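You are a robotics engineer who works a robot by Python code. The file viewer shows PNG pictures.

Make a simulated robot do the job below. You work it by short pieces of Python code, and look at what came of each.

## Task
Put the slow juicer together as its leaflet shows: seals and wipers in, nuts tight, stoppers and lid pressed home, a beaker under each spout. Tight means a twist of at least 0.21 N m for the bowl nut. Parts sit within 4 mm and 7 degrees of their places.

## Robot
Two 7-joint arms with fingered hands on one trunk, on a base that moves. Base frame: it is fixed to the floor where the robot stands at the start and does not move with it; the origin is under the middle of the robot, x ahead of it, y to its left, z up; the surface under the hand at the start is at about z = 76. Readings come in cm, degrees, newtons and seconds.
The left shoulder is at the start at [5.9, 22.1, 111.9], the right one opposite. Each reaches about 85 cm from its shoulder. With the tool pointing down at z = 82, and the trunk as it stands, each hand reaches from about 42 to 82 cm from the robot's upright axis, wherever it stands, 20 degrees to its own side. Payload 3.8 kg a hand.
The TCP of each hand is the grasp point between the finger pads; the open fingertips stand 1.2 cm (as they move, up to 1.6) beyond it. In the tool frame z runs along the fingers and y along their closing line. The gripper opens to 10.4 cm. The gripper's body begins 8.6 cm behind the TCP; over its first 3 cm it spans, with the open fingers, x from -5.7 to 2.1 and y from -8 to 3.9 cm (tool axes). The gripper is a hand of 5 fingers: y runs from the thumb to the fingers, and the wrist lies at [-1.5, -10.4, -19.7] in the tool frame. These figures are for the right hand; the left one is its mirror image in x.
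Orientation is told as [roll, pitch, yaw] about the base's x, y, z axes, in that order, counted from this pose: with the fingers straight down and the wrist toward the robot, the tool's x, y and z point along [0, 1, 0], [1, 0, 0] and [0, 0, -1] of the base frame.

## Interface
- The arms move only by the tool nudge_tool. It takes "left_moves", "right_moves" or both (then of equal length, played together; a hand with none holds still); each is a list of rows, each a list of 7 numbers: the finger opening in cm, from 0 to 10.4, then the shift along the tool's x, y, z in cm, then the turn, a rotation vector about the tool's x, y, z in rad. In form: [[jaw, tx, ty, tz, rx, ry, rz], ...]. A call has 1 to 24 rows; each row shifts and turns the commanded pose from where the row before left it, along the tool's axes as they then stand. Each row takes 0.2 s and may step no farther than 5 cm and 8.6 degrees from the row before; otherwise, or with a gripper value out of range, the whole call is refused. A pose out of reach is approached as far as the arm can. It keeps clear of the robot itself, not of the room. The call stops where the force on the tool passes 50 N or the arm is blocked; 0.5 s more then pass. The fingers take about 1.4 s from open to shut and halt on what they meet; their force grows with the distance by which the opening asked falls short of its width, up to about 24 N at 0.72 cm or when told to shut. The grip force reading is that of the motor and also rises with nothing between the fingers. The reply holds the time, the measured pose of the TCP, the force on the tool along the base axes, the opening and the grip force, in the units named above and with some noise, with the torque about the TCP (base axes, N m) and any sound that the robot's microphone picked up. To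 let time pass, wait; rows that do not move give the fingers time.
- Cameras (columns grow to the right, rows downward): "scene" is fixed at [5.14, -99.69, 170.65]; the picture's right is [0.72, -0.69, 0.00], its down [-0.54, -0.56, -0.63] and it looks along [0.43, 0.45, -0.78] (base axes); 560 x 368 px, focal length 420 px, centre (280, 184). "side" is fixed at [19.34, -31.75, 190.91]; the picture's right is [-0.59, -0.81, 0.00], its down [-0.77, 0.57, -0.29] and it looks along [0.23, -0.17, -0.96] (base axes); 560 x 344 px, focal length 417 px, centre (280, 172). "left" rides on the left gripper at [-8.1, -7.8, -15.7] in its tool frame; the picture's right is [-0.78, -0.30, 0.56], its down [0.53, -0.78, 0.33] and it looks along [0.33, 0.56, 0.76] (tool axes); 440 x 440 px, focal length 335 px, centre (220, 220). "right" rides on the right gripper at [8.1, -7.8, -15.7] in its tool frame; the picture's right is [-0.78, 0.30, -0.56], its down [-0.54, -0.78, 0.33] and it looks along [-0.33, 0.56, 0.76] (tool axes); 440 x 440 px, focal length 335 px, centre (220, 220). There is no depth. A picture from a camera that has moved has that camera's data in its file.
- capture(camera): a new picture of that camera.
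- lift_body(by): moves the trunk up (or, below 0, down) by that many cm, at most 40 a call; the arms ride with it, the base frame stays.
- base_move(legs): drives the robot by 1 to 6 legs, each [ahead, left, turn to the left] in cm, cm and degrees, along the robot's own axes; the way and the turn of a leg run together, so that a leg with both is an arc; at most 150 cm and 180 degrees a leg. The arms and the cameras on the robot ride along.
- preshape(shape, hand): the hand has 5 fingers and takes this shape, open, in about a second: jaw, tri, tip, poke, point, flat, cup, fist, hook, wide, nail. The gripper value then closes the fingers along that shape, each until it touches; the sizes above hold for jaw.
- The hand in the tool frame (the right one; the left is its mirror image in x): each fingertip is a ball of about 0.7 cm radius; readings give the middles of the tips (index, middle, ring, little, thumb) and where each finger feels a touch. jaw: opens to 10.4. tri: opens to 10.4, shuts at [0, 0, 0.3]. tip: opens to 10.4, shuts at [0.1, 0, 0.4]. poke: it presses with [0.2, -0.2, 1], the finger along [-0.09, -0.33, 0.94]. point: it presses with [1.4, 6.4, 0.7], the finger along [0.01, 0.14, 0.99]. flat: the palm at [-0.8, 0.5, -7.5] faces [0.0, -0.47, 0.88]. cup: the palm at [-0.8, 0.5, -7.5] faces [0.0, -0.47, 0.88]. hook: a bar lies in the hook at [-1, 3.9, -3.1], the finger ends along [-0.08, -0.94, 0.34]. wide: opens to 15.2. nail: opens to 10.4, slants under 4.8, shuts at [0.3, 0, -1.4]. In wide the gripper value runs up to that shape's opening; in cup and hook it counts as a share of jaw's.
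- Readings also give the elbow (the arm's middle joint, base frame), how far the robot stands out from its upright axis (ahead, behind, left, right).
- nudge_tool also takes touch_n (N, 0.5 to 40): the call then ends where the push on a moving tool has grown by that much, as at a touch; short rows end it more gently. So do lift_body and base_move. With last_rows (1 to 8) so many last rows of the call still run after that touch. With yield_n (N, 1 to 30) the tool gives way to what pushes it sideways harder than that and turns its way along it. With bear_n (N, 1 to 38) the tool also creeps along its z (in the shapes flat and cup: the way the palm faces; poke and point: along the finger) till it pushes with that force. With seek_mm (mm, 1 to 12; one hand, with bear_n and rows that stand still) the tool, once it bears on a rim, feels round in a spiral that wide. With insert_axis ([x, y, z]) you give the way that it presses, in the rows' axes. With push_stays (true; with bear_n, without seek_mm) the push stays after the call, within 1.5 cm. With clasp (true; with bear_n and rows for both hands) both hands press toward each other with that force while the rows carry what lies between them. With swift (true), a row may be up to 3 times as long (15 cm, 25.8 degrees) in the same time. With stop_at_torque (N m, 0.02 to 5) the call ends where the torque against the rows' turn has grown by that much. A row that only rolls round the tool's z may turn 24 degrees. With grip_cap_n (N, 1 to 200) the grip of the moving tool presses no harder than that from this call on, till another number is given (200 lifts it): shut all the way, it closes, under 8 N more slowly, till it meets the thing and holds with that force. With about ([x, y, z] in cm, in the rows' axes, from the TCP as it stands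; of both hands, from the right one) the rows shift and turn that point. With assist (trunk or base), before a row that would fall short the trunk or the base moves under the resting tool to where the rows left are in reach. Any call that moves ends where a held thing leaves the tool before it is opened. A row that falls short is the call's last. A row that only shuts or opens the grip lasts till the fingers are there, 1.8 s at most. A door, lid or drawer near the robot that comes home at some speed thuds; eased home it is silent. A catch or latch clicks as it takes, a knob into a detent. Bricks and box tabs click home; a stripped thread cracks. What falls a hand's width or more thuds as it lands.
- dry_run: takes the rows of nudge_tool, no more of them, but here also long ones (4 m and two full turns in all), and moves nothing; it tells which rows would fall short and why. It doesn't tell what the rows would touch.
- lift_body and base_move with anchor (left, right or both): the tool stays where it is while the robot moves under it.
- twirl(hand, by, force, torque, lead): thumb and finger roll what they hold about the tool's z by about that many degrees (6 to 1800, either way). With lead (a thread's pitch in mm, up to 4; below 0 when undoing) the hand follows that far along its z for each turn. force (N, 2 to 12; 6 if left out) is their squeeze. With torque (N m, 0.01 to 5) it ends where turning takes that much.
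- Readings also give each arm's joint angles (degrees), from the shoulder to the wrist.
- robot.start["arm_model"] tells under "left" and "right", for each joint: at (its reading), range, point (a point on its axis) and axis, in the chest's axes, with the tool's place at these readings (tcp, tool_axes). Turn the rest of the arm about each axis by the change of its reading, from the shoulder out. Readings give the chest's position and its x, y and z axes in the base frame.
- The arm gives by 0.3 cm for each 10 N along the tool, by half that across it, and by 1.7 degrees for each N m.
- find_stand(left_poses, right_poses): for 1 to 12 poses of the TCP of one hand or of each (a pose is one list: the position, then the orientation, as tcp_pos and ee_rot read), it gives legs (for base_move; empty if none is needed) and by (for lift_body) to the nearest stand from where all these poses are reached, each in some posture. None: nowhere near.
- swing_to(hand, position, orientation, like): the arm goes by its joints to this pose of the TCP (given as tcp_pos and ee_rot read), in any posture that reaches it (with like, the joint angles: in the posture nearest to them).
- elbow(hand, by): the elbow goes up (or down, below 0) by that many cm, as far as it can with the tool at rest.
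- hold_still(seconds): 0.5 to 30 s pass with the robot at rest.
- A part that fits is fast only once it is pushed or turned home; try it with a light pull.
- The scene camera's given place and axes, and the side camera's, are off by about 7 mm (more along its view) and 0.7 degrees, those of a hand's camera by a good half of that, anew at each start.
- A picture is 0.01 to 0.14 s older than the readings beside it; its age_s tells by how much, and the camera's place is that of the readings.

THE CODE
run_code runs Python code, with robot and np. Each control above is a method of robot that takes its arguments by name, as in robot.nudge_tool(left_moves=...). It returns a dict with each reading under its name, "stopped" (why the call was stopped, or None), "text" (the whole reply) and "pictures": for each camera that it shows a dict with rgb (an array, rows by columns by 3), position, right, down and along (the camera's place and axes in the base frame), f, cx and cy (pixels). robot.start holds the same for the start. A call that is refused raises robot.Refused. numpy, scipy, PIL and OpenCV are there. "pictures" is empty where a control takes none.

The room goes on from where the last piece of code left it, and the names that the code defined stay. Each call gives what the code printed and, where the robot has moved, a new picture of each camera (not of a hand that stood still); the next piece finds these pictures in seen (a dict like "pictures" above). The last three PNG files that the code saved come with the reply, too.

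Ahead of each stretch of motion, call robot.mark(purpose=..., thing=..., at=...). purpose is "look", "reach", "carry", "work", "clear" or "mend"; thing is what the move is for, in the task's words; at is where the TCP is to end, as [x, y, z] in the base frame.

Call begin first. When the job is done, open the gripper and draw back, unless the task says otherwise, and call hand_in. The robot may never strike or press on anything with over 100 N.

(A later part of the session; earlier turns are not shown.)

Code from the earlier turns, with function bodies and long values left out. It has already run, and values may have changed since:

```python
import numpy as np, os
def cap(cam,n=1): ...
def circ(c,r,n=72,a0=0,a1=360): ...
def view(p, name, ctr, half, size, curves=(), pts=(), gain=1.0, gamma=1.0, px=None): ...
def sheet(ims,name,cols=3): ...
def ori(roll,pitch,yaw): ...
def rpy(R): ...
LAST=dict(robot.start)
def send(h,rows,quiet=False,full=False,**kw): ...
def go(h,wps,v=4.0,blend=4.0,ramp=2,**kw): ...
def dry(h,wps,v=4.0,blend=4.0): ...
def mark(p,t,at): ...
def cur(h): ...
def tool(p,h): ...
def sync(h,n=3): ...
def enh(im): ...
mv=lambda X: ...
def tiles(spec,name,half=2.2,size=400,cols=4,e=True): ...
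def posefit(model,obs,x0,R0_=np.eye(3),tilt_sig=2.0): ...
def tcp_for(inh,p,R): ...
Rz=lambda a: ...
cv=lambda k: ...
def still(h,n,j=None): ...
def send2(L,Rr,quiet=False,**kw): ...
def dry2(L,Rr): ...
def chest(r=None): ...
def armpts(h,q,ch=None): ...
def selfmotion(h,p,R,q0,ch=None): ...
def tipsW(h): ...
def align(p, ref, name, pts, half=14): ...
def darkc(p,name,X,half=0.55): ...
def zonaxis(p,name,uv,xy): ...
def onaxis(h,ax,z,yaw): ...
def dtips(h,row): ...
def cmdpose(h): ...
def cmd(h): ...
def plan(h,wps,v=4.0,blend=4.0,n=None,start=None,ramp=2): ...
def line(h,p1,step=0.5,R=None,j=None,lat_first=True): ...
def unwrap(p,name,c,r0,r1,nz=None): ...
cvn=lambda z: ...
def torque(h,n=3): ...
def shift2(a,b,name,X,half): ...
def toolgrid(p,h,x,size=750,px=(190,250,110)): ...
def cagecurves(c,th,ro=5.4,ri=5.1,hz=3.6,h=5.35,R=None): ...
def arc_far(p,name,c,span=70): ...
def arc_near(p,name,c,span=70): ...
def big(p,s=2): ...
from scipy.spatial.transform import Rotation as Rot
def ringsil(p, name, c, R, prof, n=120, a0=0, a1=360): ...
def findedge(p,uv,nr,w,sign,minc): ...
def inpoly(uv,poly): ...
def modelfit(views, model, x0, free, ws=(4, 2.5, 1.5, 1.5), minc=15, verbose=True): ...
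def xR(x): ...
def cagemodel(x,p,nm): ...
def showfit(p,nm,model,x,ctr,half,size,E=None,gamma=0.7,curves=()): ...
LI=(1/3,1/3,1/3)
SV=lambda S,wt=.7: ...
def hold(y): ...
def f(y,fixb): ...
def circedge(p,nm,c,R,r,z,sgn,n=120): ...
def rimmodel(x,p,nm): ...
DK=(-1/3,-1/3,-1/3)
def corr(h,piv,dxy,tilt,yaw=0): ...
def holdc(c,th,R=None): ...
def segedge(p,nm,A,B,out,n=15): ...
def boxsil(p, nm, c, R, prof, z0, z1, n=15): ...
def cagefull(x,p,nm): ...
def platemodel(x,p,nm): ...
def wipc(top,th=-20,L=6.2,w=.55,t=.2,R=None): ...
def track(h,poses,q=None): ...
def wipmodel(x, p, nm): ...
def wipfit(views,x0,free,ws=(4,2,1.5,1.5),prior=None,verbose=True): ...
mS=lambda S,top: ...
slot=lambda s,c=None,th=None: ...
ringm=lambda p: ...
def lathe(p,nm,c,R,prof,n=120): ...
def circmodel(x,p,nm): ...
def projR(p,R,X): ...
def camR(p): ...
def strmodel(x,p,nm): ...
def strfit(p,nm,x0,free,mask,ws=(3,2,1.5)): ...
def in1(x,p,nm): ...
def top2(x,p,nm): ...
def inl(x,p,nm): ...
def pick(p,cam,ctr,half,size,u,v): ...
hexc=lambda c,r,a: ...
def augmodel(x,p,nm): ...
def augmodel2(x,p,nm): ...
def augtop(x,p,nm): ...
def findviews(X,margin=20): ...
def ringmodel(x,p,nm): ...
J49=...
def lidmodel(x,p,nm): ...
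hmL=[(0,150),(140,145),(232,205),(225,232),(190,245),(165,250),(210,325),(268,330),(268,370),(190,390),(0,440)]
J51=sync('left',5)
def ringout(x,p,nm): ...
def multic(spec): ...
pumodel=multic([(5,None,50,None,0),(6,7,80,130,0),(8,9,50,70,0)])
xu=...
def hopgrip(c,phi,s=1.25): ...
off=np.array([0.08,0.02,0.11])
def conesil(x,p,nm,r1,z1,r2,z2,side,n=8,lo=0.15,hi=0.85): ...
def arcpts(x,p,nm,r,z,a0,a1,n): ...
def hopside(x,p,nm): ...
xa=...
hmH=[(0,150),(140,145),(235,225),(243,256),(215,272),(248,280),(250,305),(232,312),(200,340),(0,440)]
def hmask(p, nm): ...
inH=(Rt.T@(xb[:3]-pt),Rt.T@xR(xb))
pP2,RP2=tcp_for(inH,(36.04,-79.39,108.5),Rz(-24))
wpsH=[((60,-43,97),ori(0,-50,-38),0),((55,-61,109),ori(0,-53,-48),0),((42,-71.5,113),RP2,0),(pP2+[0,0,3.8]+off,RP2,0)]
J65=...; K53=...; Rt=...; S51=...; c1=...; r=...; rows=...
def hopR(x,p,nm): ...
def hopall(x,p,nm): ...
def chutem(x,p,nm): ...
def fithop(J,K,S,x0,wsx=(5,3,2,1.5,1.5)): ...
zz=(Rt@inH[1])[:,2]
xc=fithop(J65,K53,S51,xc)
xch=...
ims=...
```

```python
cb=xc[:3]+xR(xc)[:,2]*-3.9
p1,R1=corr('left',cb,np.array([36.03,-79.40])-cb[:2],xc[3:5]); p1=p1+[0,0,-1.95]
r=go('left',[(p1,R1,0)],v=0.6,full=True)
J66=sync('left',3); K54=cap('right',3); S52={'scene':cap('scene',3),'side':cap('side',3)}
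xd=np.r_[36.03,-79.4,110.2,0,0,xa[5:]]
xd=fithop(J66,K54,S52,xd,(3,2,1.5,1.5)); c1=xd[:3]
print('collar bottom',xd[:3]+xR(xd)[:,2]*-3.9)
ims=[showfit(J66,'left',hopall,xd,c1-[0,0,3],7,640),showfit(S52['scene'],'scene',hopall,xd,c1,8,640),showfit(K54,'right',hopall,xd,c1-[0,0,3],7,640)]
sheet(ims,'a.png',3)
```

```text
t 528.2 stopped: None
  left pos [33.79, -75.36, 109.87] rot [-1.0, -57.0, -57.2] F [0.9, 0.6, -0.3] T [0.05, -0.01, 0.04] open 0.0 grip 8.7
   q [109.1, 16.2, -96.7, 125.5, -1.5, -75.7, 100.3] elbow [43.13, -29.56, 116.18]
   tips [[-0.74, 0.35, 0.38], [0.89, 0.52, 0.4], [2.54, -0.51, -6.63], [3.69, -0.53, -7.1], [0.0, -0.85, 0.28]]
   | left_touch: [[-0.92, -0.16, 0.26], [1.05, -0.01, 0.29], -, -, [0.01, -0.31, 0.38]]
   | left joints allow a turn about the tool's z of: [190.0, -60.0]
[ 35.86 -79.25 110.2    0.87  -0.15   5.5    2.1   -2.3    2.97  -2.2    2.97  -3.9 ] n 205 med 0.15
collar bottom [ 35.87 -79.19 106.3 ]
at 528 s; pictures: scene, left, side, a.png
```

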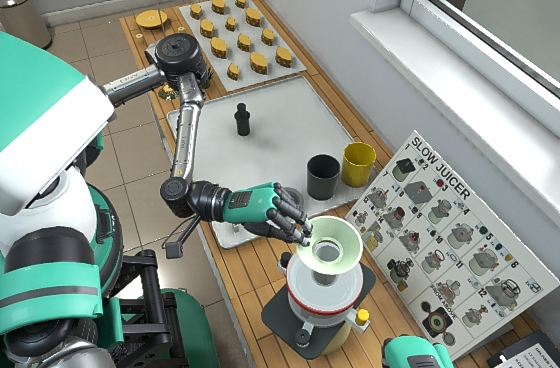

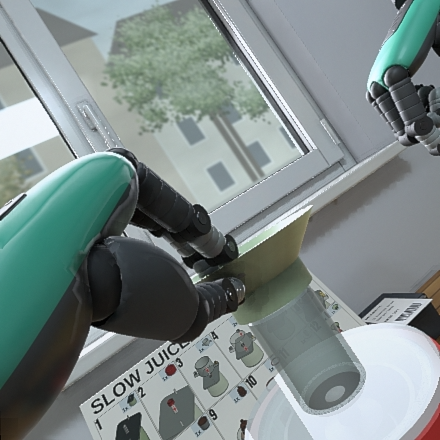

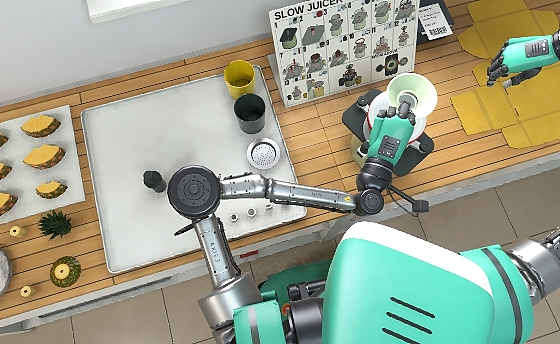

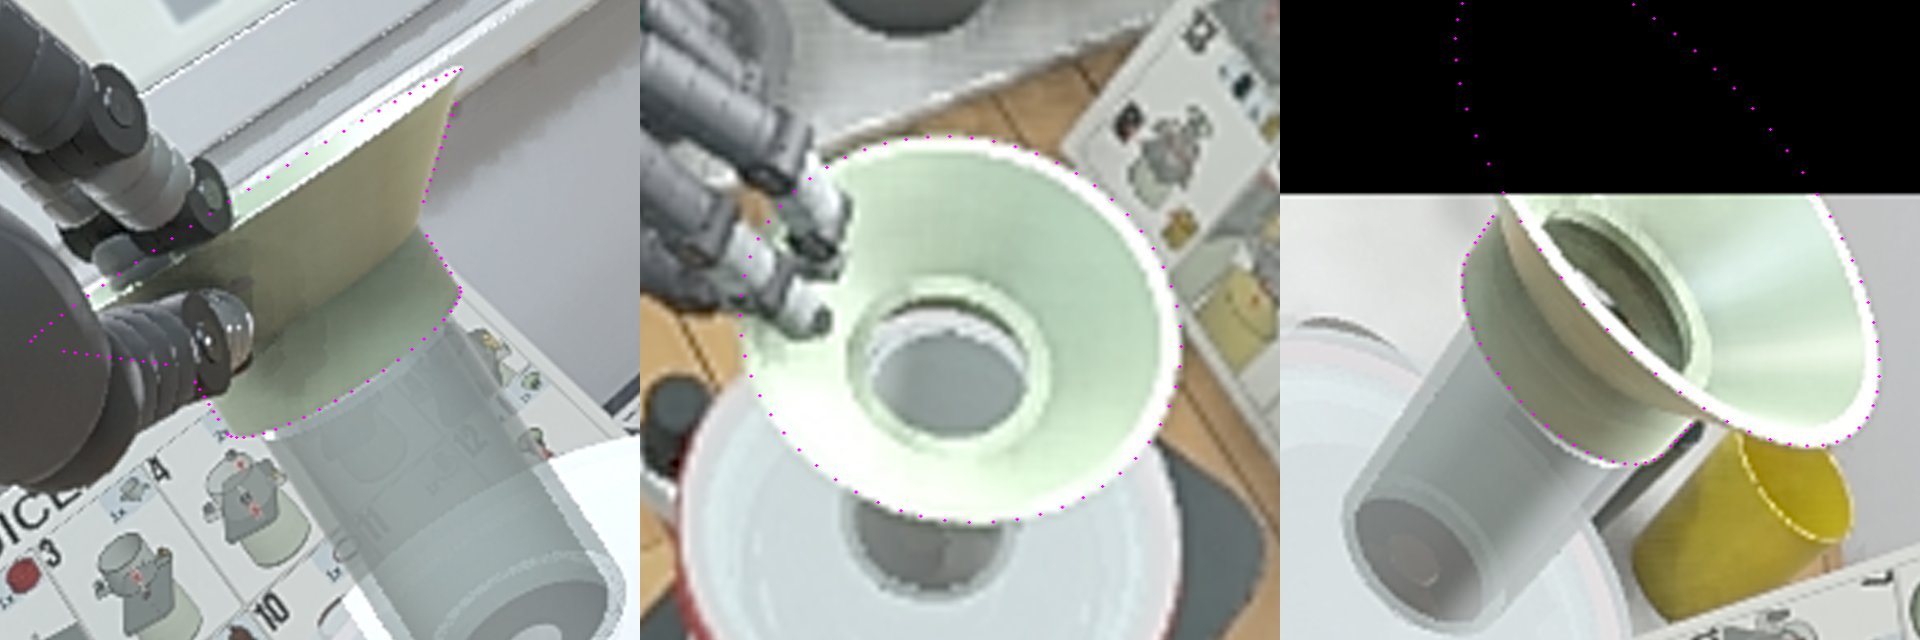

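```python
cb=xd[:3]+xR(xd)[:,2]*-3.9
p1,R1=corr('left',cb,(np.array([36.03,-79.40])-cb[:2])*0.9,xd[3:5]*0.8)
rows=line('left',p1+[0,0,-1.1],step=0.19,R=R1)
r=send('left',rows,full=True,touch_n=3)
J67=sync('left',3); K55=cap('right',3); S53={'scene':cap('scene',3),'side':cap('side',3)}
xe=np.r_[36.03,-79.4,109.1,0,0,xa[5:]]
xe=fithop(J67,K55,S53,xe,(4,3,2,1.5,1.5)); c1=xe[:3]
print('collar bottom',xe[:3]+xR(xe)[:,2]*-3.9)
ims=[showfit(J67,'left',hopall,xe,c1-[0,0,3],7,640),showfit(S53['scene'],'scene',hopall,xe,c1,8,640),showfit(K55,'right',hopall,xe,c1-[0,0,3],7,640)]
sheet(ims,'a.png',3)
```

```text
t 529.9 stopped: None
  left pos [33.93, -75.57, 108.68] rot [-1.7, -57.6, -56.7] F [0.2, 0.2, -0.3] T [-0.01, 0.03, -0.02] open 0.0 grip 9.0
   q [108.1, 15.7, -98.5, 124.8, -4.2, -75.8, 102.1] elbow [43.16, -30.17, 115.73]
   tips [[-0.74, 0.35, 0.38], [0.88, 0.42, 0.44], [2.54, -0.51, -6.63], [3.69, -0.53, -7.1], [0.0, -0.85, 0.28]]
   | left_touch: [[-0.87, -0.19, 0.29], [0.92, 0.03, 0.28], -, -, [0.0, -0.34, 0.44]]
   | left joints allow a turn about the tool's z of: [200.0, -60.0]
[ 36.04 -79.52 109.05  -0.19  -0.23   5.5    2.1   -2.3    2.97  -2.2    2.97  -3.9 ] n 215 med 0.16
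collar bottom [ 36.05 -79.53 105.15]
at 530 s; pictures: scene, left, side, a.png
```

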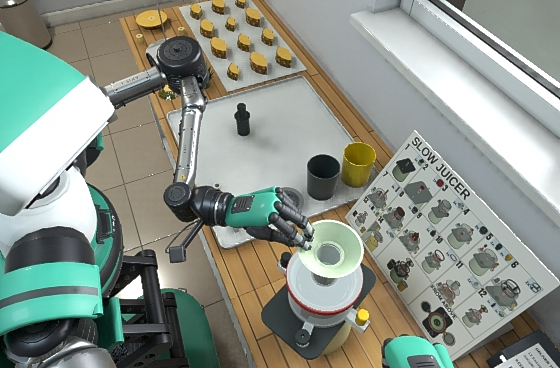

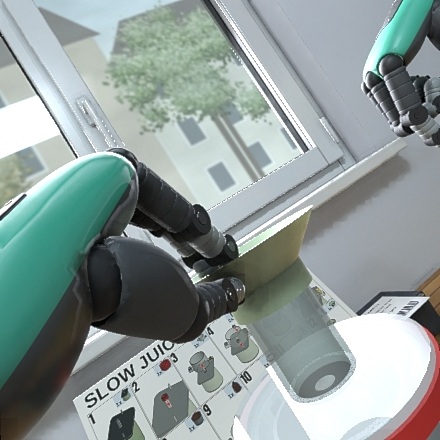

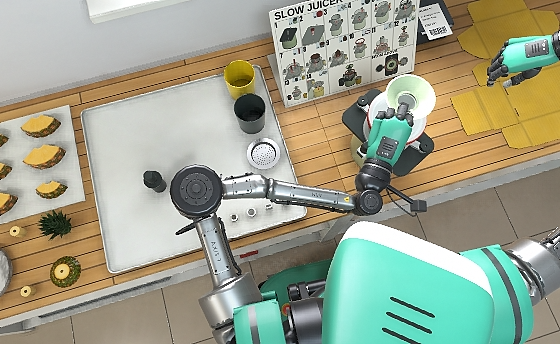

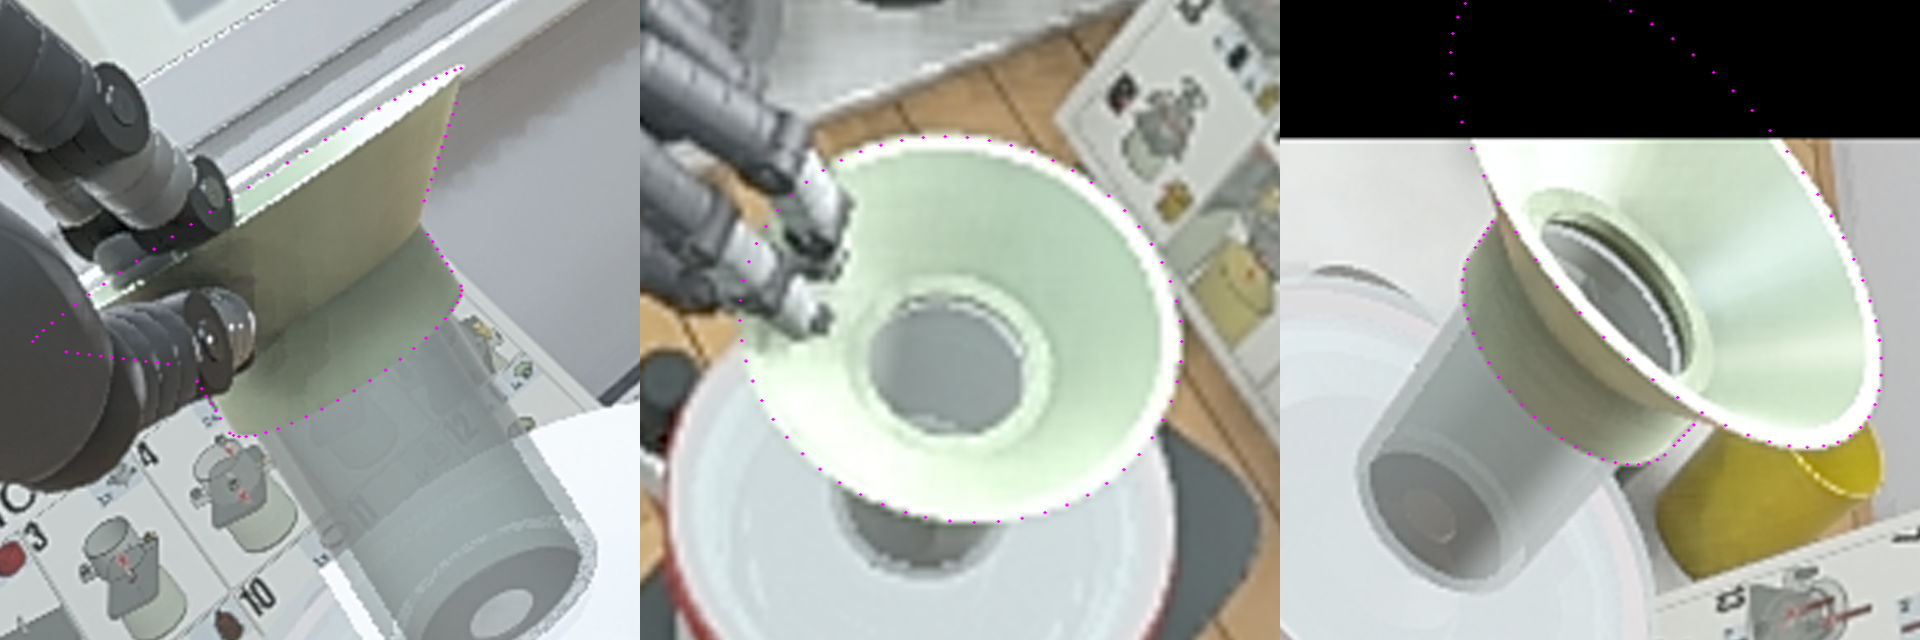

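```python
p1,R1=cmd('left')
rows=line('left',p1+[0,0.03,-0.6],step=0.2)+still('left',1,0)
r=send('left',rows,full=True,touch_n=3)
mark('clear','hopper',cmd('left')[0])
r=send('left',[[2.3,0,0,0,0,0,0]],full=True)
J68=sync('left',3); K56=cap('right',3); S54={'scene':cap('scene',3),'side':cap('side',3)}
xf=np.r_[36.03,-79.45,108.5,0,0,xa[5:]]
xf=fithop(J68,K56,S54,xf,(4,3,2,1.5,1.5)); c1=xf[:3]
ims=[showfit(J68,'left',hopall,xf,c1-[0,0,3],7,640),showfit(S54['scene'],'scene',hopall,xf,c1,8,640),view(K56,'right',c1-[0,0,3],6,640,gamma=0.7)]
sheet(ims,'a.png',3)
p1,R1=cmd('left')
print(xu)
wpsU=[(p1-R1[:,2]*4.0,R1,2.6),((42,-63,113),ori(0,-45,-48),3.5),((58,-42,106),ori(0,-20,-30),4.5),((63.76,-23,95),ori(0,0,-15),5),((63.76,-21.92,90.2),ori(0,0,-15),5)]
r=dry('left',wpsU,v=4,blend=5)
```

```text
t 530.9 stopped: None
  left pos [33.83, -75.57, 108.06] rot [-1.7, -57.6, -56.6] F [0.4, 0.2, 1.2] T [0.06, 0.03, -0.01] open 0.0 grip 8.9
   q [107.4, 15.6, -99.1, 124.8, -5.3, -76.0, 102.4] elbow [43.18, -30.13, 115.4]
   tips [[-0.74, 0.35, 0.38], [0.88, 0.42, 0.44], [2.54, -0.51, -6.63], [3.69, -0.53, -7.1], [0.0, -0.85, 0.28]]
   | left_touch: [[-0.88, -0.2, 0.25], [1.02, 0.03, 0.32], -, -, [0.0, -0.39, 0.39]]
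   | left joints allow a turn about the tool's z of: [200.0, -80.0]
t 532.6 stopped: None
  left pos [33.84, -75.59, 108.03] rot [-1.7, -57.6, -56.6] F [-0.4, -0.3, 0.3] T [-0.01, -0.01, 0.0] open 2.23 grip 0.1
   q [107.4, 15.6, -99.1, 124.8, -5.3, -76.0, 102.4] elbow [43.18, -30.13, 115.4]
   tips [[-0.84, 1.88, 0.39], [0.82, 1.75, 0.44], [2.54, -0.76, -5.59], [3.67, -0.78, -6.29], [-0.01, -1.96, 0.34]]
   | left_mean force: [-0.16, 0.12, 0.23]
   | right_mean force: [-0.05, -0.15, -0.19]
   | left joints allow a turn about the tool's z of: [200.0, -80.0]
[ 36.05 -79.45 108.51  -0.88  -0.42   5.5    2.1   -2.3    2.97  -2.2    2.97  -3.9 ] n 201 med 0.19
[ 63.76 -21.92  87.5    0.     0.     1.09   2.47  -4.12   1.99 -11.1 ]
21 rows: every row is in reach
at 533 s; pictures: scene, left, side, a.png
```

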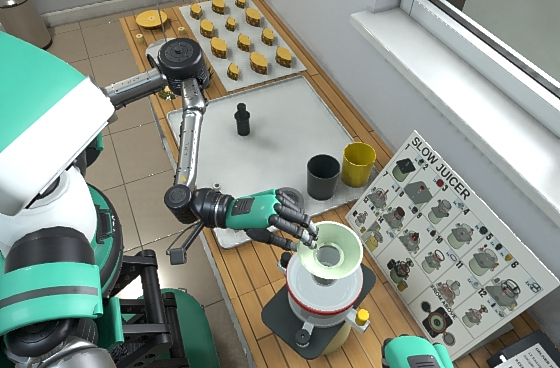

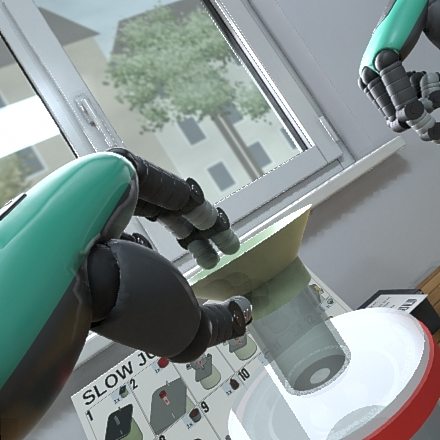

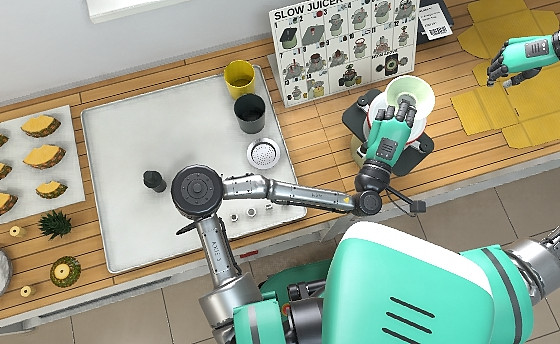

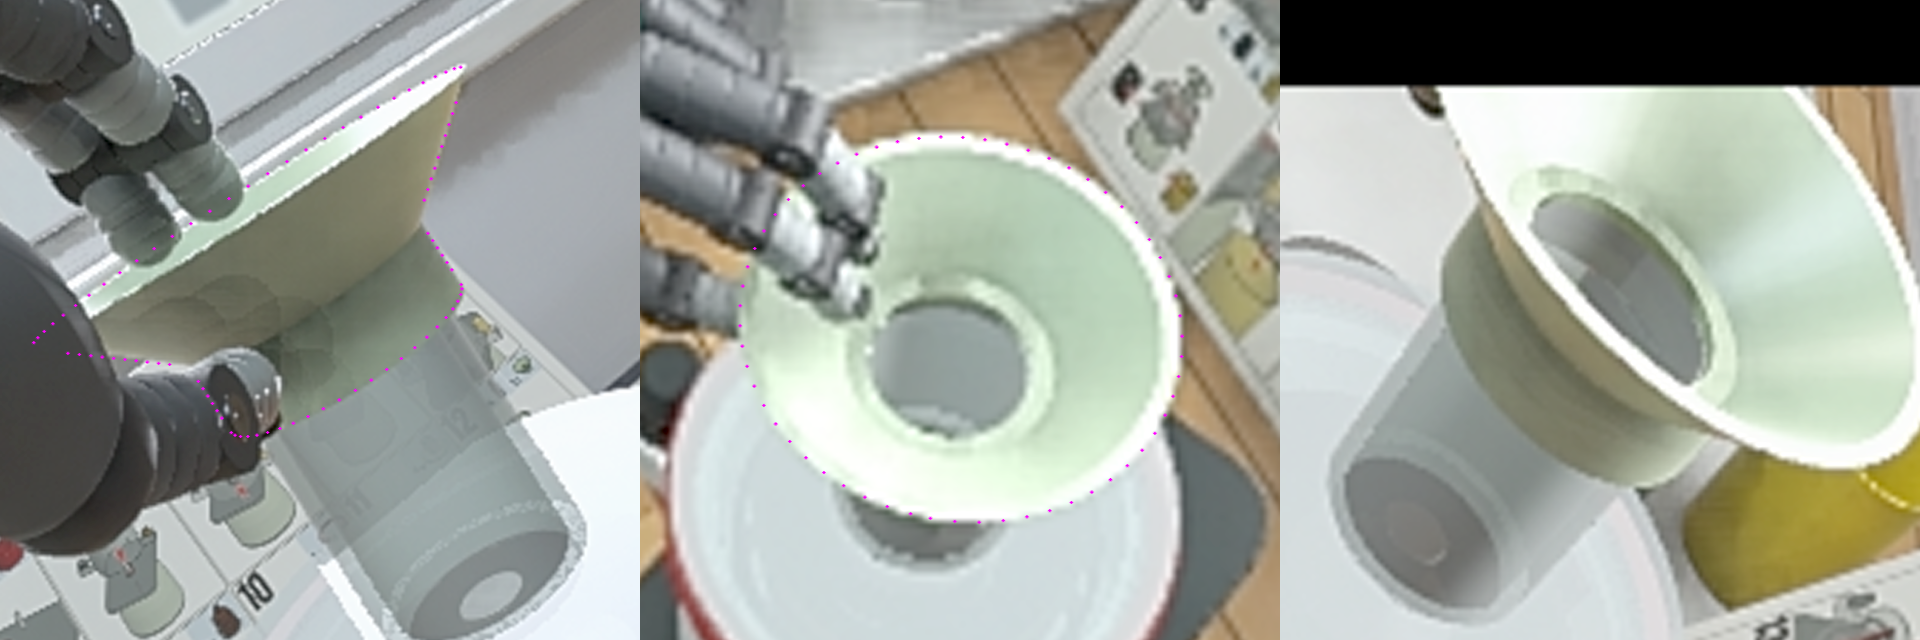

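```python
HOP=xf[:3].copy()
wpsU=[(p1-R1[:,2]*6.0,R1,2.6),((43,-61,113),ori(0,-42,-47),3.5),((58,-42,106),ori(0,-20,-30),4.5),((63.6,-23.5,96),ori(0,0,-15),5),((63.76,-21.92,90.2),ori(0,0,-15),5)]
rows=plan('left',wpsU,4,4); print(len(rows))
def hopdist(w):
    r=np.hypot(*(w[:2]-HOP[:2])); z=w[2]-HOP[2]
    P=np.array([[5.5-2.53*s,-2.2*s] for s in np.linspace(0,1,20)]+[[2.97,-2.2-1.7*s] for s in np.linspace(0,1,10)]+[[5.15-2.53*s,-2.3*s] for s in np.linspace(0,1,20)])
    return np.min(np.hypot(P[:,0]-r,P[:,1]-z))-0.7
ok=True
for p,R in plan.poses[:7]:
    d=[round(hopdist(p+R@np.array(t)),2) for t in LAST['left_fingertips']]; print(np.round(p,1),d); ok&=min(d)>0.4
r=dry('left',wpsU,v=4,blend=4)
if ok and 'every row' in r['text'] and len(rows)<=24:
    mark('reach','pusher',(63.76,-21.92,86.2))
    r=send('left',rows,full=True)
    J69=sync('left',3); S55={'scene':cap('scene',3),'side':cap('side',3)}
    sheet([showfit(J69,'left',pumodel,xu,xu[:3]-[0,0,4],8,640),showfit(S55['scene'],'scene',pumodel,xu,xu[:3]-[0,0,4],9,640),showfit(S55['side'],'side',pumodel,xu,xu[:3]-[0,0,4],9,640)],'a.png',3)
```

```text
21
[ 33.5 -74.9 108.6] [np.float64(1.25), np.float64(1.03), np.float64(5.09), np.float64(6.06), np.float64(0.92)]
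[ 32.4 -73.1 109.9] [np.float64(2.18), np.float64(2.04), np.float64(7.47), np.float64(8.41), np.float64(1.9)]
[ 32.6 -70.3 111.4] [np.float64(4.38), np.float64(4.5), np.float64(10.49), np.float64(11.48), np.float64(4.48)]
[ 35.3 -67.7 111.9] [np.float64(5.86), np.float64(6.5), np.float64(12.62), np.float64(13.76), np.float64(6.54)]
[ 38.3 -65.1 112.3] [np.float64(8.22), np.float64(9.28), np.float64(15.08), np.float64(16.32), np.float64(9.27)]
[ 41.3 -62.5 112.7] [np.float64(11.23), np.float64(12.55), np.float64(17.85), np.float64(19.14), np.float64(12.43)]
[ 44.  -59.7 112.4] [np.float64(14.47), np.float64(15.94), np.float64(20.71), np.float64(22.03), np.float64(15.79)]
21 rows: every row is in reach
t 537.2 stopped: None
  left pos [63.87, -21.98, 90.3] rot [0.2, 0.1, -15.0] F [0.2, 0.4, 0.0] T [0.01, 0.0, -0.02] open 4.73 grip 0.2
   q [98.9, 92.1, -92.2, 112.4, 67.7, -56.0, 36.7] elbow [28.82, 2.68, 111.72]
   tips [[-0.88, 3.06, 0.41], [0.98, 3.13, 0.4], [2.54, -0.76, -5.59], [3.57, -0.68, -6.25], [0.02, -3.29, 0.33]]
   | left joints allow a turn about the tool's z of: [180.0, -150.0]
at 537 s; pictures: scene, left, side, a.png
```

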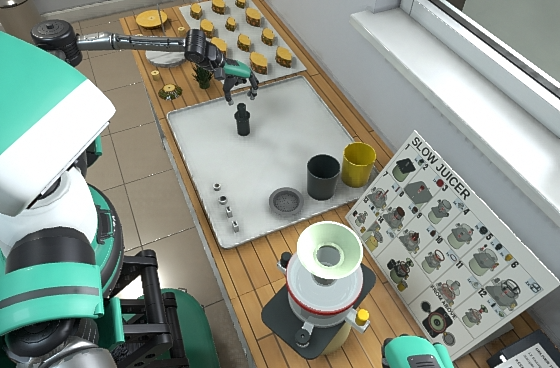

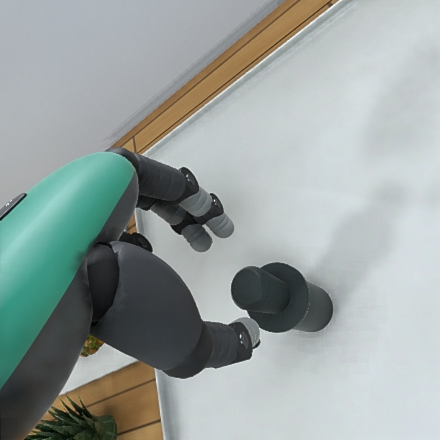

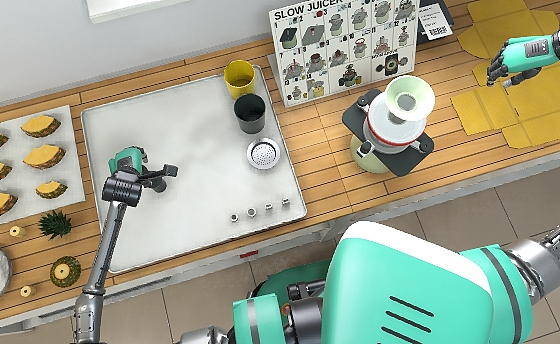

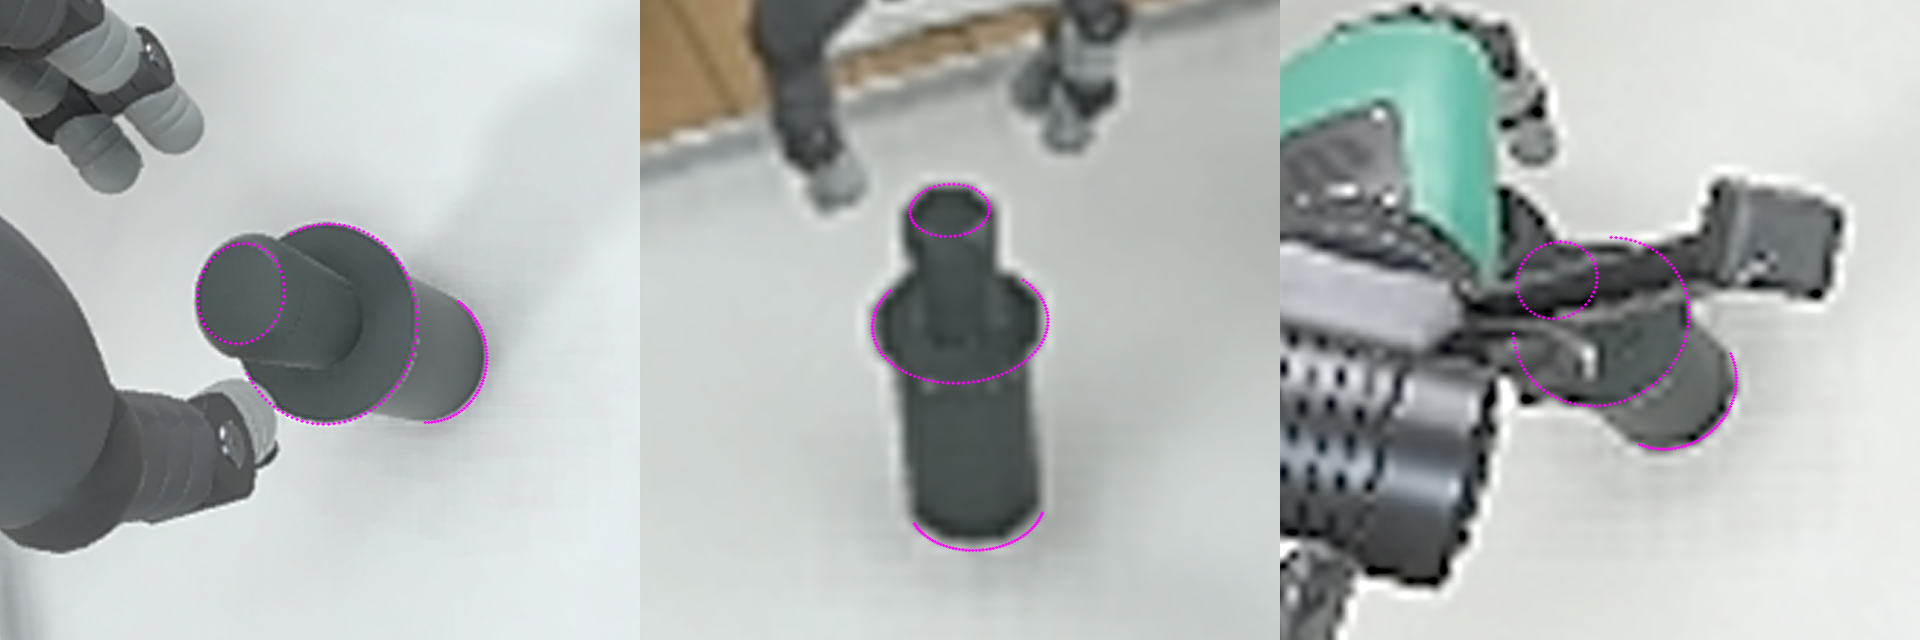

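```python
# x: c(3) tilt(2) rknob rflange zflange rbody zbodyend rbot zbot
def pus(x,p,nm):
    parts=[arcpts(x,p,nm,x[6],x[7],-125,125,40),arcpts(x,p,nm,x[10],x[11],-65,65,16)]
    for s in (1,-1):
        parts+=[conesil(x,p,nm,x[8],-7.2,x[8]+1e-4,x[9],s,10,.05,.95),conesil(x,p,nm,x[5],-0.5,x[5]+1e-4,-2.2,s,5,.05,.95)]
    return np.concatenate([a for a,b in parts]),np.concatenate([b for a,b in parts])
xp=np.r_[xu[:3],0,0,1.3,2.47,-4.25,1.95,-10.5,1.85,-11.1]
m69=[(0,150),(140,145),(238,225),(236,242),(200,255),(150,235),(205,315),(255,315),(263,335),(250,365),(170,382),(0,440)]
V=[(J69,'left',dict(mask=[m69],sign=LI if False else None,minc=10)),(S55['scene'],'scene',dict(ws=.5,wt=.7,minc=15))]
for Jn in (J49,J51): V.append((Jn,'left',dict(minc=15,wt=.6,mask=[hmL])))
xp=modelfit(V,pus,xp,[0,1,5,6,7,8,10],ws=(2.5,1.5,1.5))
xp1=modelfit(V[:2],pus,xp,[0,1],ws=(1.5,1.5))
sheet([showfit(v[0],v[1],pus,xp,xu[:3]-[0,0,5],7,480) for v in V],'a.png',4)
```

```text
[ 63.77 -21.92  87.5    0.     0.     1.35   2.46  -4.06   1.98 -10.5    1.96 -11.1 ] n 308 med 0.18
[ 63.78 -21.92  87.5    0.     0.     1.35   2.46  -4.06   1.98 -10.5    1.96 -11.1 ] n 155 med 0.17
at 537 s; pictures: a.png
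```

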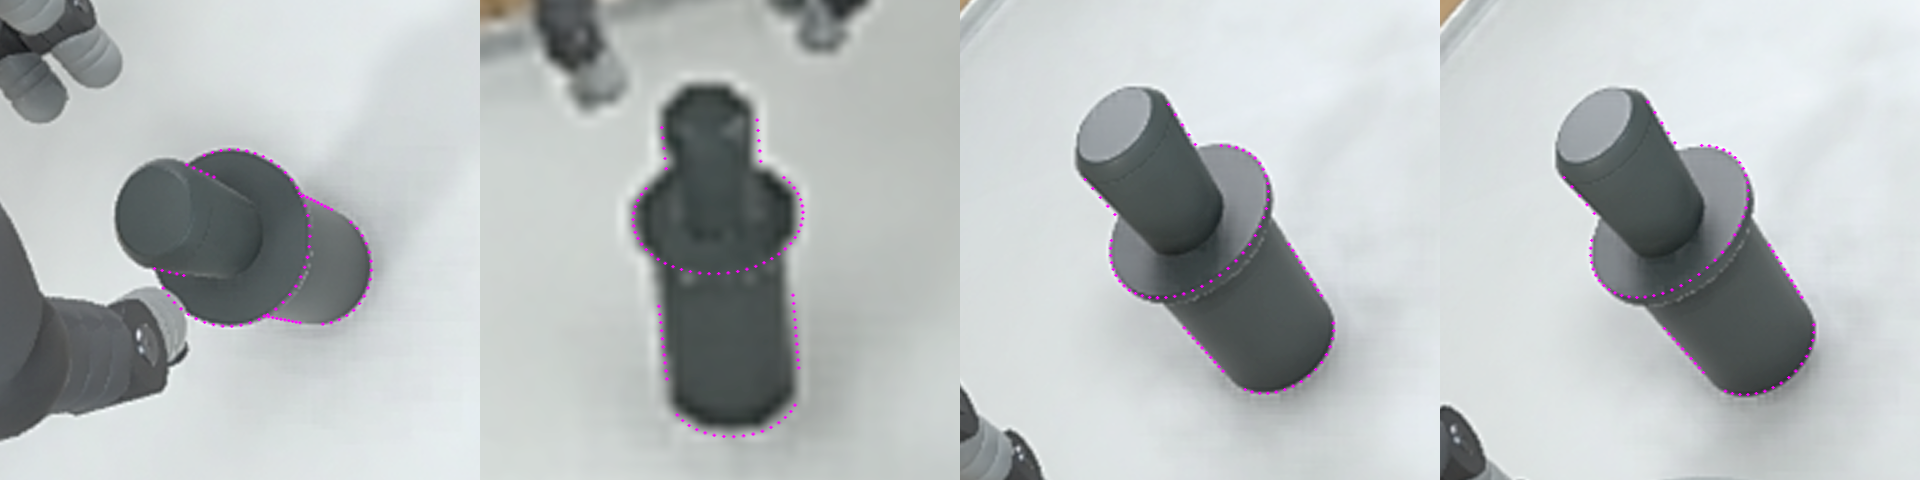

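```python
pt,Rt=cur('left'); pc,Rc_=cmd('left'); print(pt,pc)
tgt=np.array([63.77,-21.92,85.95])
r=go('left',[(tgt+np.r_[(pc-pt)[:2]*0.5,0.03],ori(0,0,-15),4.0)],v=1.4)
r=send('left',[[0,0,0,0,0,0,0]],grip_cap_n=14,full=True)
J70=sync('left',3); S56={'scene':cap('scene',3),'side':cap('side',3)}
sheet([showfit(J70,'left',pus,xp,xu[:3]-[0,0,4],7,640),showfit(S56['scene'],'scene',pus,xp,xu[:3]-[0,0,4],9,640)],'a.png',3)
pU=np.array([36.04,-79.42,119.3])
for yw in (-38,-48,-55):
    wpsV=[(tgt+[0,-0.5,5],ori(0,0,-15),0),((60,-42,110),ori(0,0,-25),0),((48,-64,120),ori(0,0,(yw-25)/2),0),(pU+[0,0,0.5],ori(0,0,yw),0),(pU+[0,0,-10],ori(0,0,yw),0)]
    r=dry('left',wpsV,v=4,blend=4)
```

```text
[ 63.86 -22.02  90.25] [ 63.77 -21.9   90.2 ]
t 538.7 stopped: None
  left pos [63.77, -21.88, 85.91] rot [0.2, 0.1, -15.0] F [-0.1, 0.0, 0.6] T [0.02, -0.03, -0.02] open 4.03 grip 0.1
   q [94.4, 91.3, -95.0, 111.5, 63.0, -49.7, 40.1] elbow [29.22, 2.83, 111.32]
   | left joints allow a turn about the tool's z of: [180.0, -150.0]
t 540.0 stopped: None
  left pos [63.69, -22.0, 86.0] rot [0.2, 0.0, -15.0] F [-0.7, -0.3, 0.9] T [-0.03, 0.0, -0.01] open 1.77 grip 13.3
   q [94.4, 91.3, -94.9, 111.5, 63.0, -49.7, 40.1] elbow [29.22, 2.83, 111.32]
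   tips [[-0.93, 1.38, 0.44], [0.87, 1.3, 0.46], [2.54, -0.76, -5.59], [3.6, -0.87, -6.15], [-0.05, -2.21, 0.4]]
   | left_mean force: [0.15, 0.03, 0.17]
   | left_touch: [[-0.58, 0.8, 0.42], [0.62, 0.8, 0.53], -, -, [-0.01, -1.61, 0.25]]
   | right_mean force: [0.02, 0.29, 0.01]
   | left joints allow a turn about the tool's z of: [180.0, -150.0]
25 rows: every row is in reach
25 rows: every row is in reach
25 rows: every row is in reach
at 540 s; pictures: scene, left, side, a.png
```

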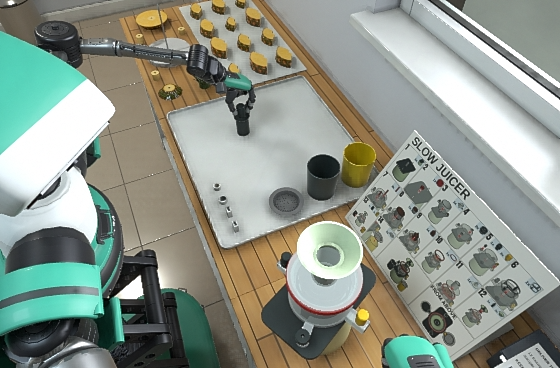

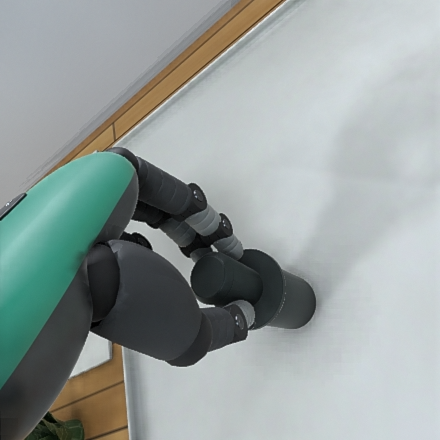

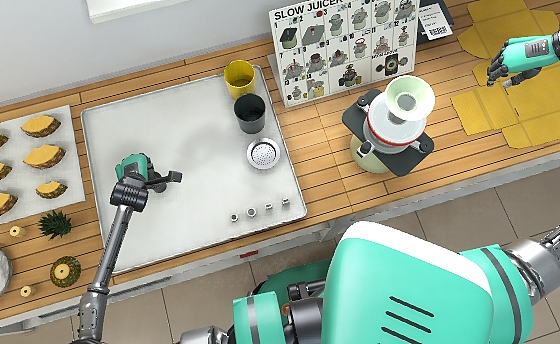

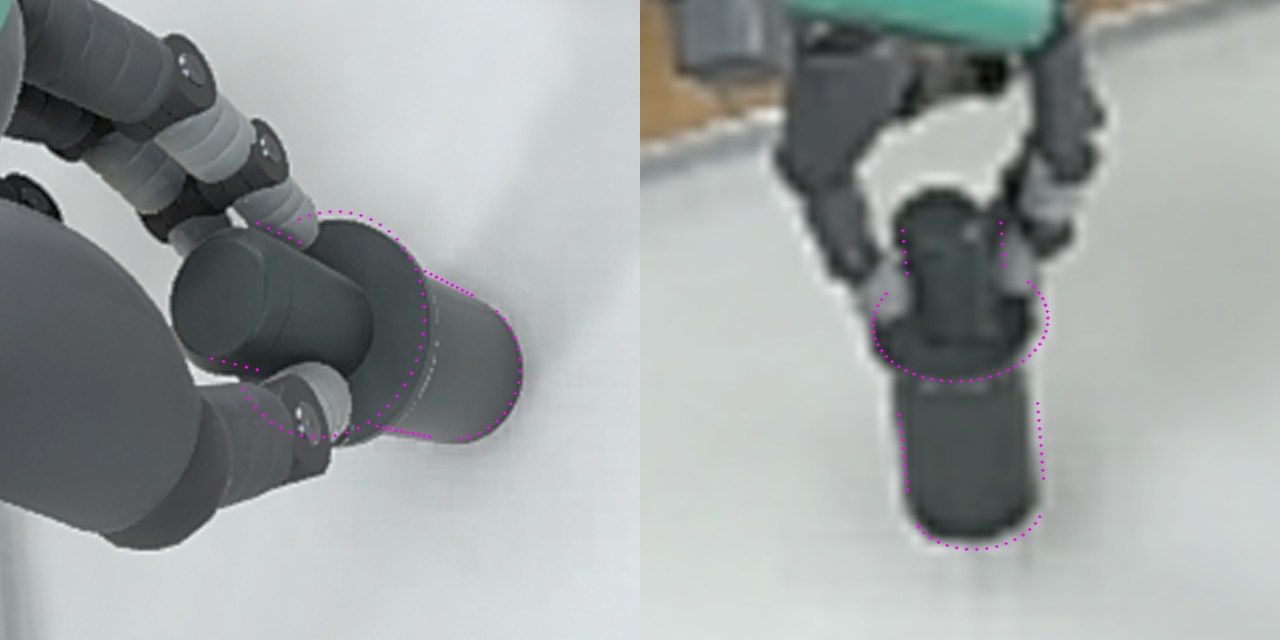

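```python
m70=[(0,150),(140,145),(238,225),(246,250),(236,262),(205,250),(190,275),(195,300),(250,296),(260,312),(250,345),(170,370),(0,440)]
V=[(J70,'left',dict(mask=[m70],minc=10)),(S56['scene'],'scene',dict(ws=.5,wt=.5,minc=15,mask=hmask(S56['scene'],'scene')))]
xq=modelfit(V,pus,np.r_[63.5,-21.85,87.5,0,-1.3,xp[5:]],[0,1,3,4],ws=(3,2,1.5))
pt,Rt=cur('left'); inU=(Rt.T@(xq[:3]-pt),Rt.T@xR(xq)); print(inU[0],inU[1][:,2])
pE,RE=tcp_for(inU,(36.04,-79.42,118.6),Rz(-30)); print(pE,rpy(RE))
wpsV=[(pt+[0,-0.7,6],ori(0,0,-15),0),((60,-42,111),ori(0,0,-25),0),((48,-64,120.5),ori(0,0,-35),0),(np.r_[pE[:2],120.3],RE,0),(pE,RE,0)]
r=dry('left',wpsV,v=4.2,blend=3)
rows=plan('left',wpsV,4.2,3); print(len(rows))
for p,R in plan.poses[-8:]:
    b=p+R@inU[0]+(R@inU[1])[:,2]*-11.1; print(np.round(b,1),round(np.hypot(*(b[:2]-HOP[:2])),1))
```

```text
[ 63.31 -21.93  87.5    0.11  -1.74   1.35   2.46  -4.06   1.98 -10.5    1.96 -11.1 ] n 113 med 0.18
[-0.03 -0.44 -1.49] [-0.   -0.03 -1.  ]
[ 36.33 -79.68 117.09] [ -0.27   1.8  -44.94]
23 rows: every row is in reach
23
[ 48.2 -63.4 110.5] 20.1
[ 45.9 -66.6 110.9] 16.2
[ 43.5 -69.7 110.8] 12.2
[ 41.  -72.9 110.8] 8.2
[ 38.6 -76.1 110.7] 4.2
[ 36.3 -79.  110.4] 0.5
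[ 36.  -79.4 108.4] 0.0
[ 36.  -79.4 107.5] 0.0
at 540 s; pictures: scene, side
```

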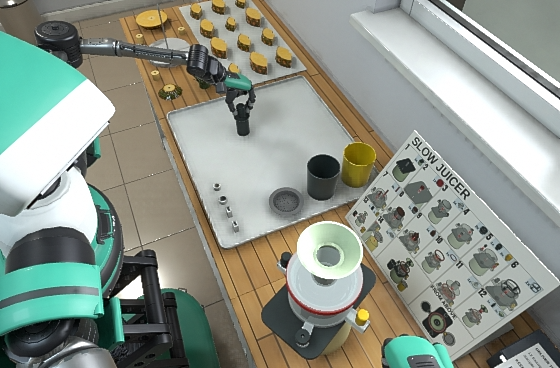

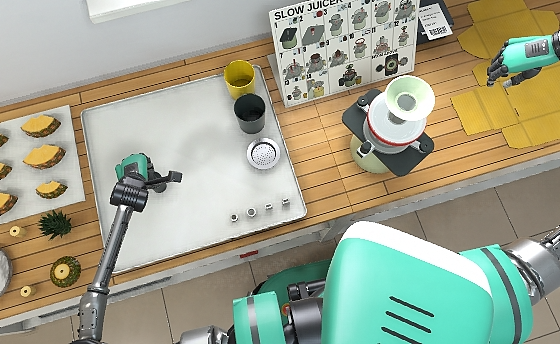

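```python
mark('carry','pusher',pE+[0,0,-8])
r=send('left',rows,full=True)
J71=sync('left',3); K57=cap('right',3); S57={'scene':cap('scene',3),'side':cap('side',3)}
pt,Rt=cur('left'); c1=pt+Rt@inU[0]; zz=(Rt@inU[1])[:,2]
xr=np.r_[c1,-np.degrees(zz[1]),np.degrees(zz[0]),xp[5:]]
sheet([showfit(J71,'left',pus,xr,c1-[0,0,7],8,640),showfit(S57['scene'],'scene',pus,xr,c1-[0,0,7],9,640),showfit(K57,'right',pus,xr,c1-[0,0,12],7,640)],'a.png',3)
```

```text
t 545.1 stopped: None
  left pos [36.26, -79.71, 117.13] rot [-0.2, 1.6, -45.1] F [0.9, 0.9, -0.9] T [0.03, -0.01, -0.02] open 1.54 grip 9.9
   q [134.0, -10.5, -86.7, 59.0, 93.0, -81.8, 52.3] elbow [32.53, -39.78, 128.01]
   tips [[-0.95, 1.3, 0.42], [0.75, 1.35, 0.42], [2.42, -0.49, -6.49], [3.73, -0.44, -6.99], [0.01, -1.85, 0.39]]
   | left_touch: [[-0.71, 0.96, 0.32], [0.57, 1.06, 0.41], -, -, [0.05, -1.41, 0.25]]
   | left joints allow a turn about the tool's z of: [70.0, -30.0]
at 545 s; pictures: scene, left, side, a.png
```

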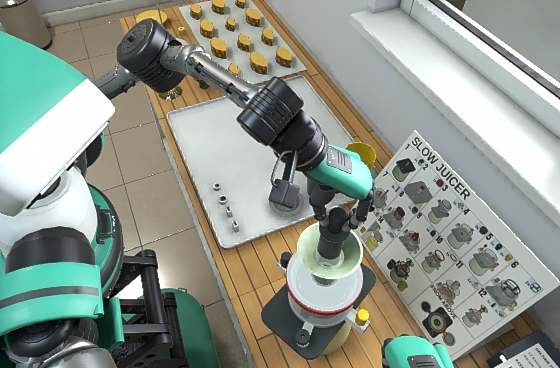

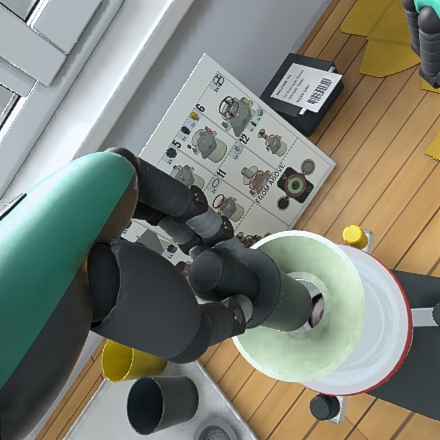

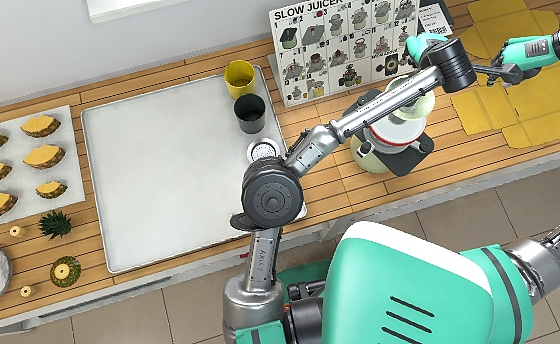

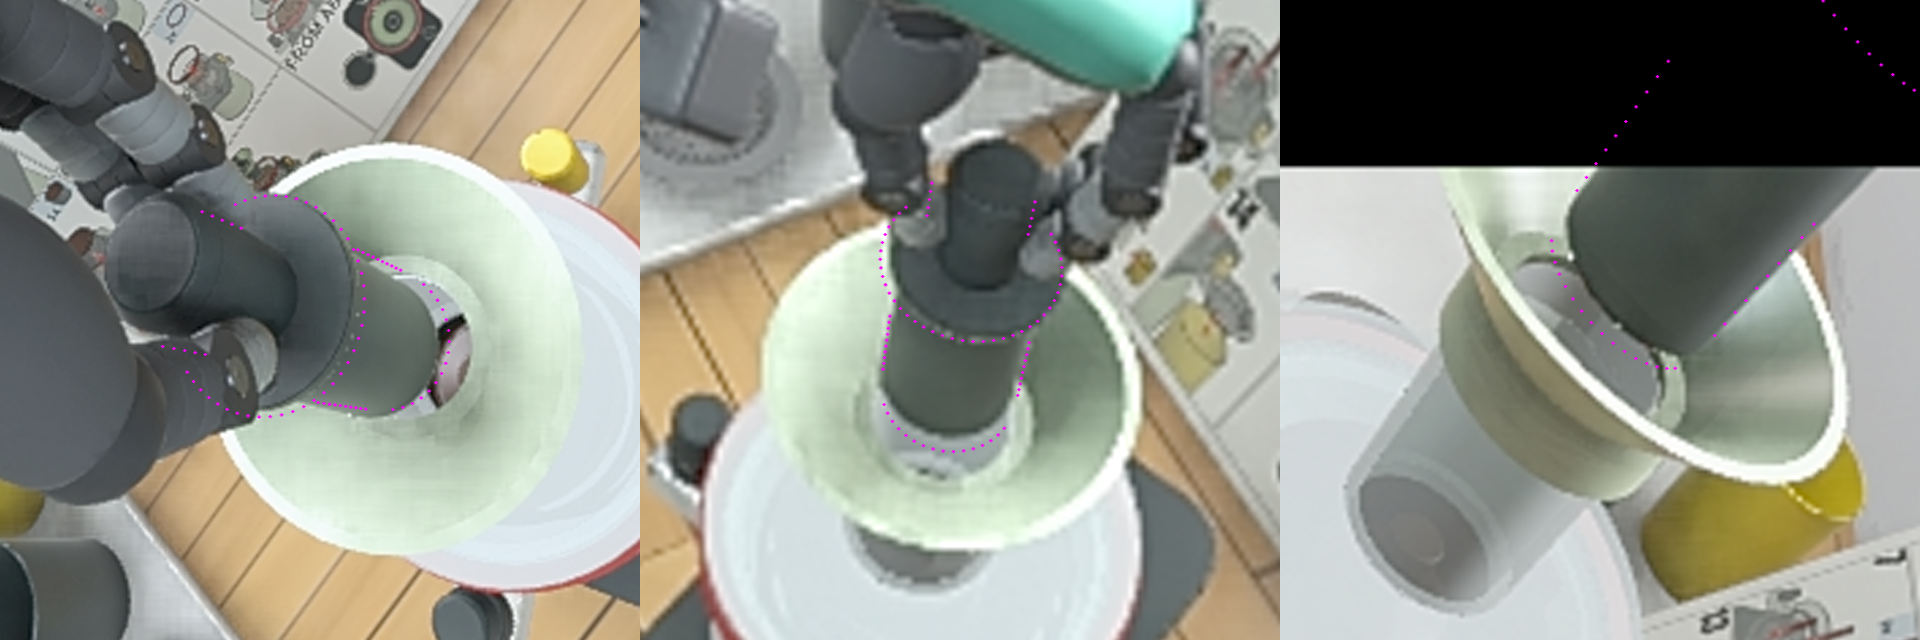

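```python
top=[[(-500,-900),(940,-900),(940,3),(-500,3)]]
m71=[(0,150),(140,145),(238,225),(246,250),(236,262),(205,250),(190,275),(195,300),(250,293),(260,312),(250,345),(170,370),(0,440)]
def fitpus(J,K,S,x0,free,ws=(6,4,2.5,1.5,1.5)):
    V=[(J,'left',dict(mask=[m71],minc=10,sign=DKS)),(K,'right',dict(mask=top,minc=12,sign=DKS)),(S['scene'],'scene',dict(ws=.5,wt=.6,minc=15,sign=DKS,mask=hmask(S['scene'],'scene')))]
    return modelfit(V,pus,x0,free,ws=ws)
print(LI,DK)
DKS=DK
x0=xr.copy(); x0[0]+=0.2; x0[11]=-10.75; x0[10]=1.85; x0[9]=-10.2; x0[7]=-4.3
xs=fitpus(J71,K57,S57,x0,[0,1,2,3,4,8,10,11])
V=[(J71,'left',dict(minc=8,mask=[m71,[(235,245),(290,262),(313,300),(305,330),(245,335)]])),(K57,'right',dict(mask=top,minc=8)),(S57['scene'],'scene',dict(ws=.5,wt=.6))]
def hoprim(x,p,nm): return arcpts(x,p,nm,x[5],0,-130,130,70)
xg=modelfit(V,hoprim,np.r_[HOP,0,0,5.5],[0,1,2,5],ws=(3,2,1.5))
print('foot',xs[:3]+xR(xs)[:,2]*xs[11])
sheet([showfit(J71,'left',pus,xs,c1-[0,0,7],7,640,curves=[circ(np.r_[xg[:2],xg[2]-2.3],2.1)]),showfit(S57['scene'],'scene',pus,xs,c1-[0,0,7],8,640),showfit(K57,'right',pus,xs,c1-[0,0,11],5,640,curves=[circ(np.r_[xg[:2],xg[2]-2.3],2.1)])],'a.png',3)
```

```text
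(0.3333333333333333, 0.3333333333333333, 0.3333333333333333) (-0.3333333333333333, -0.3333333333333333, -0.3333333333333333)
[ 36.33 -79.51 118.37   2.78  -1.01   1.35   2.46  -4.3    2.15 -10.2    2.29 -10.54] n 37 med 0.2
[ 36.01 -79.41 108.58   0.     0.     5.52] n 169 med 0.15
foot [ 36.51 -79.   107.84]
at 545 s; pictures: a.png
```

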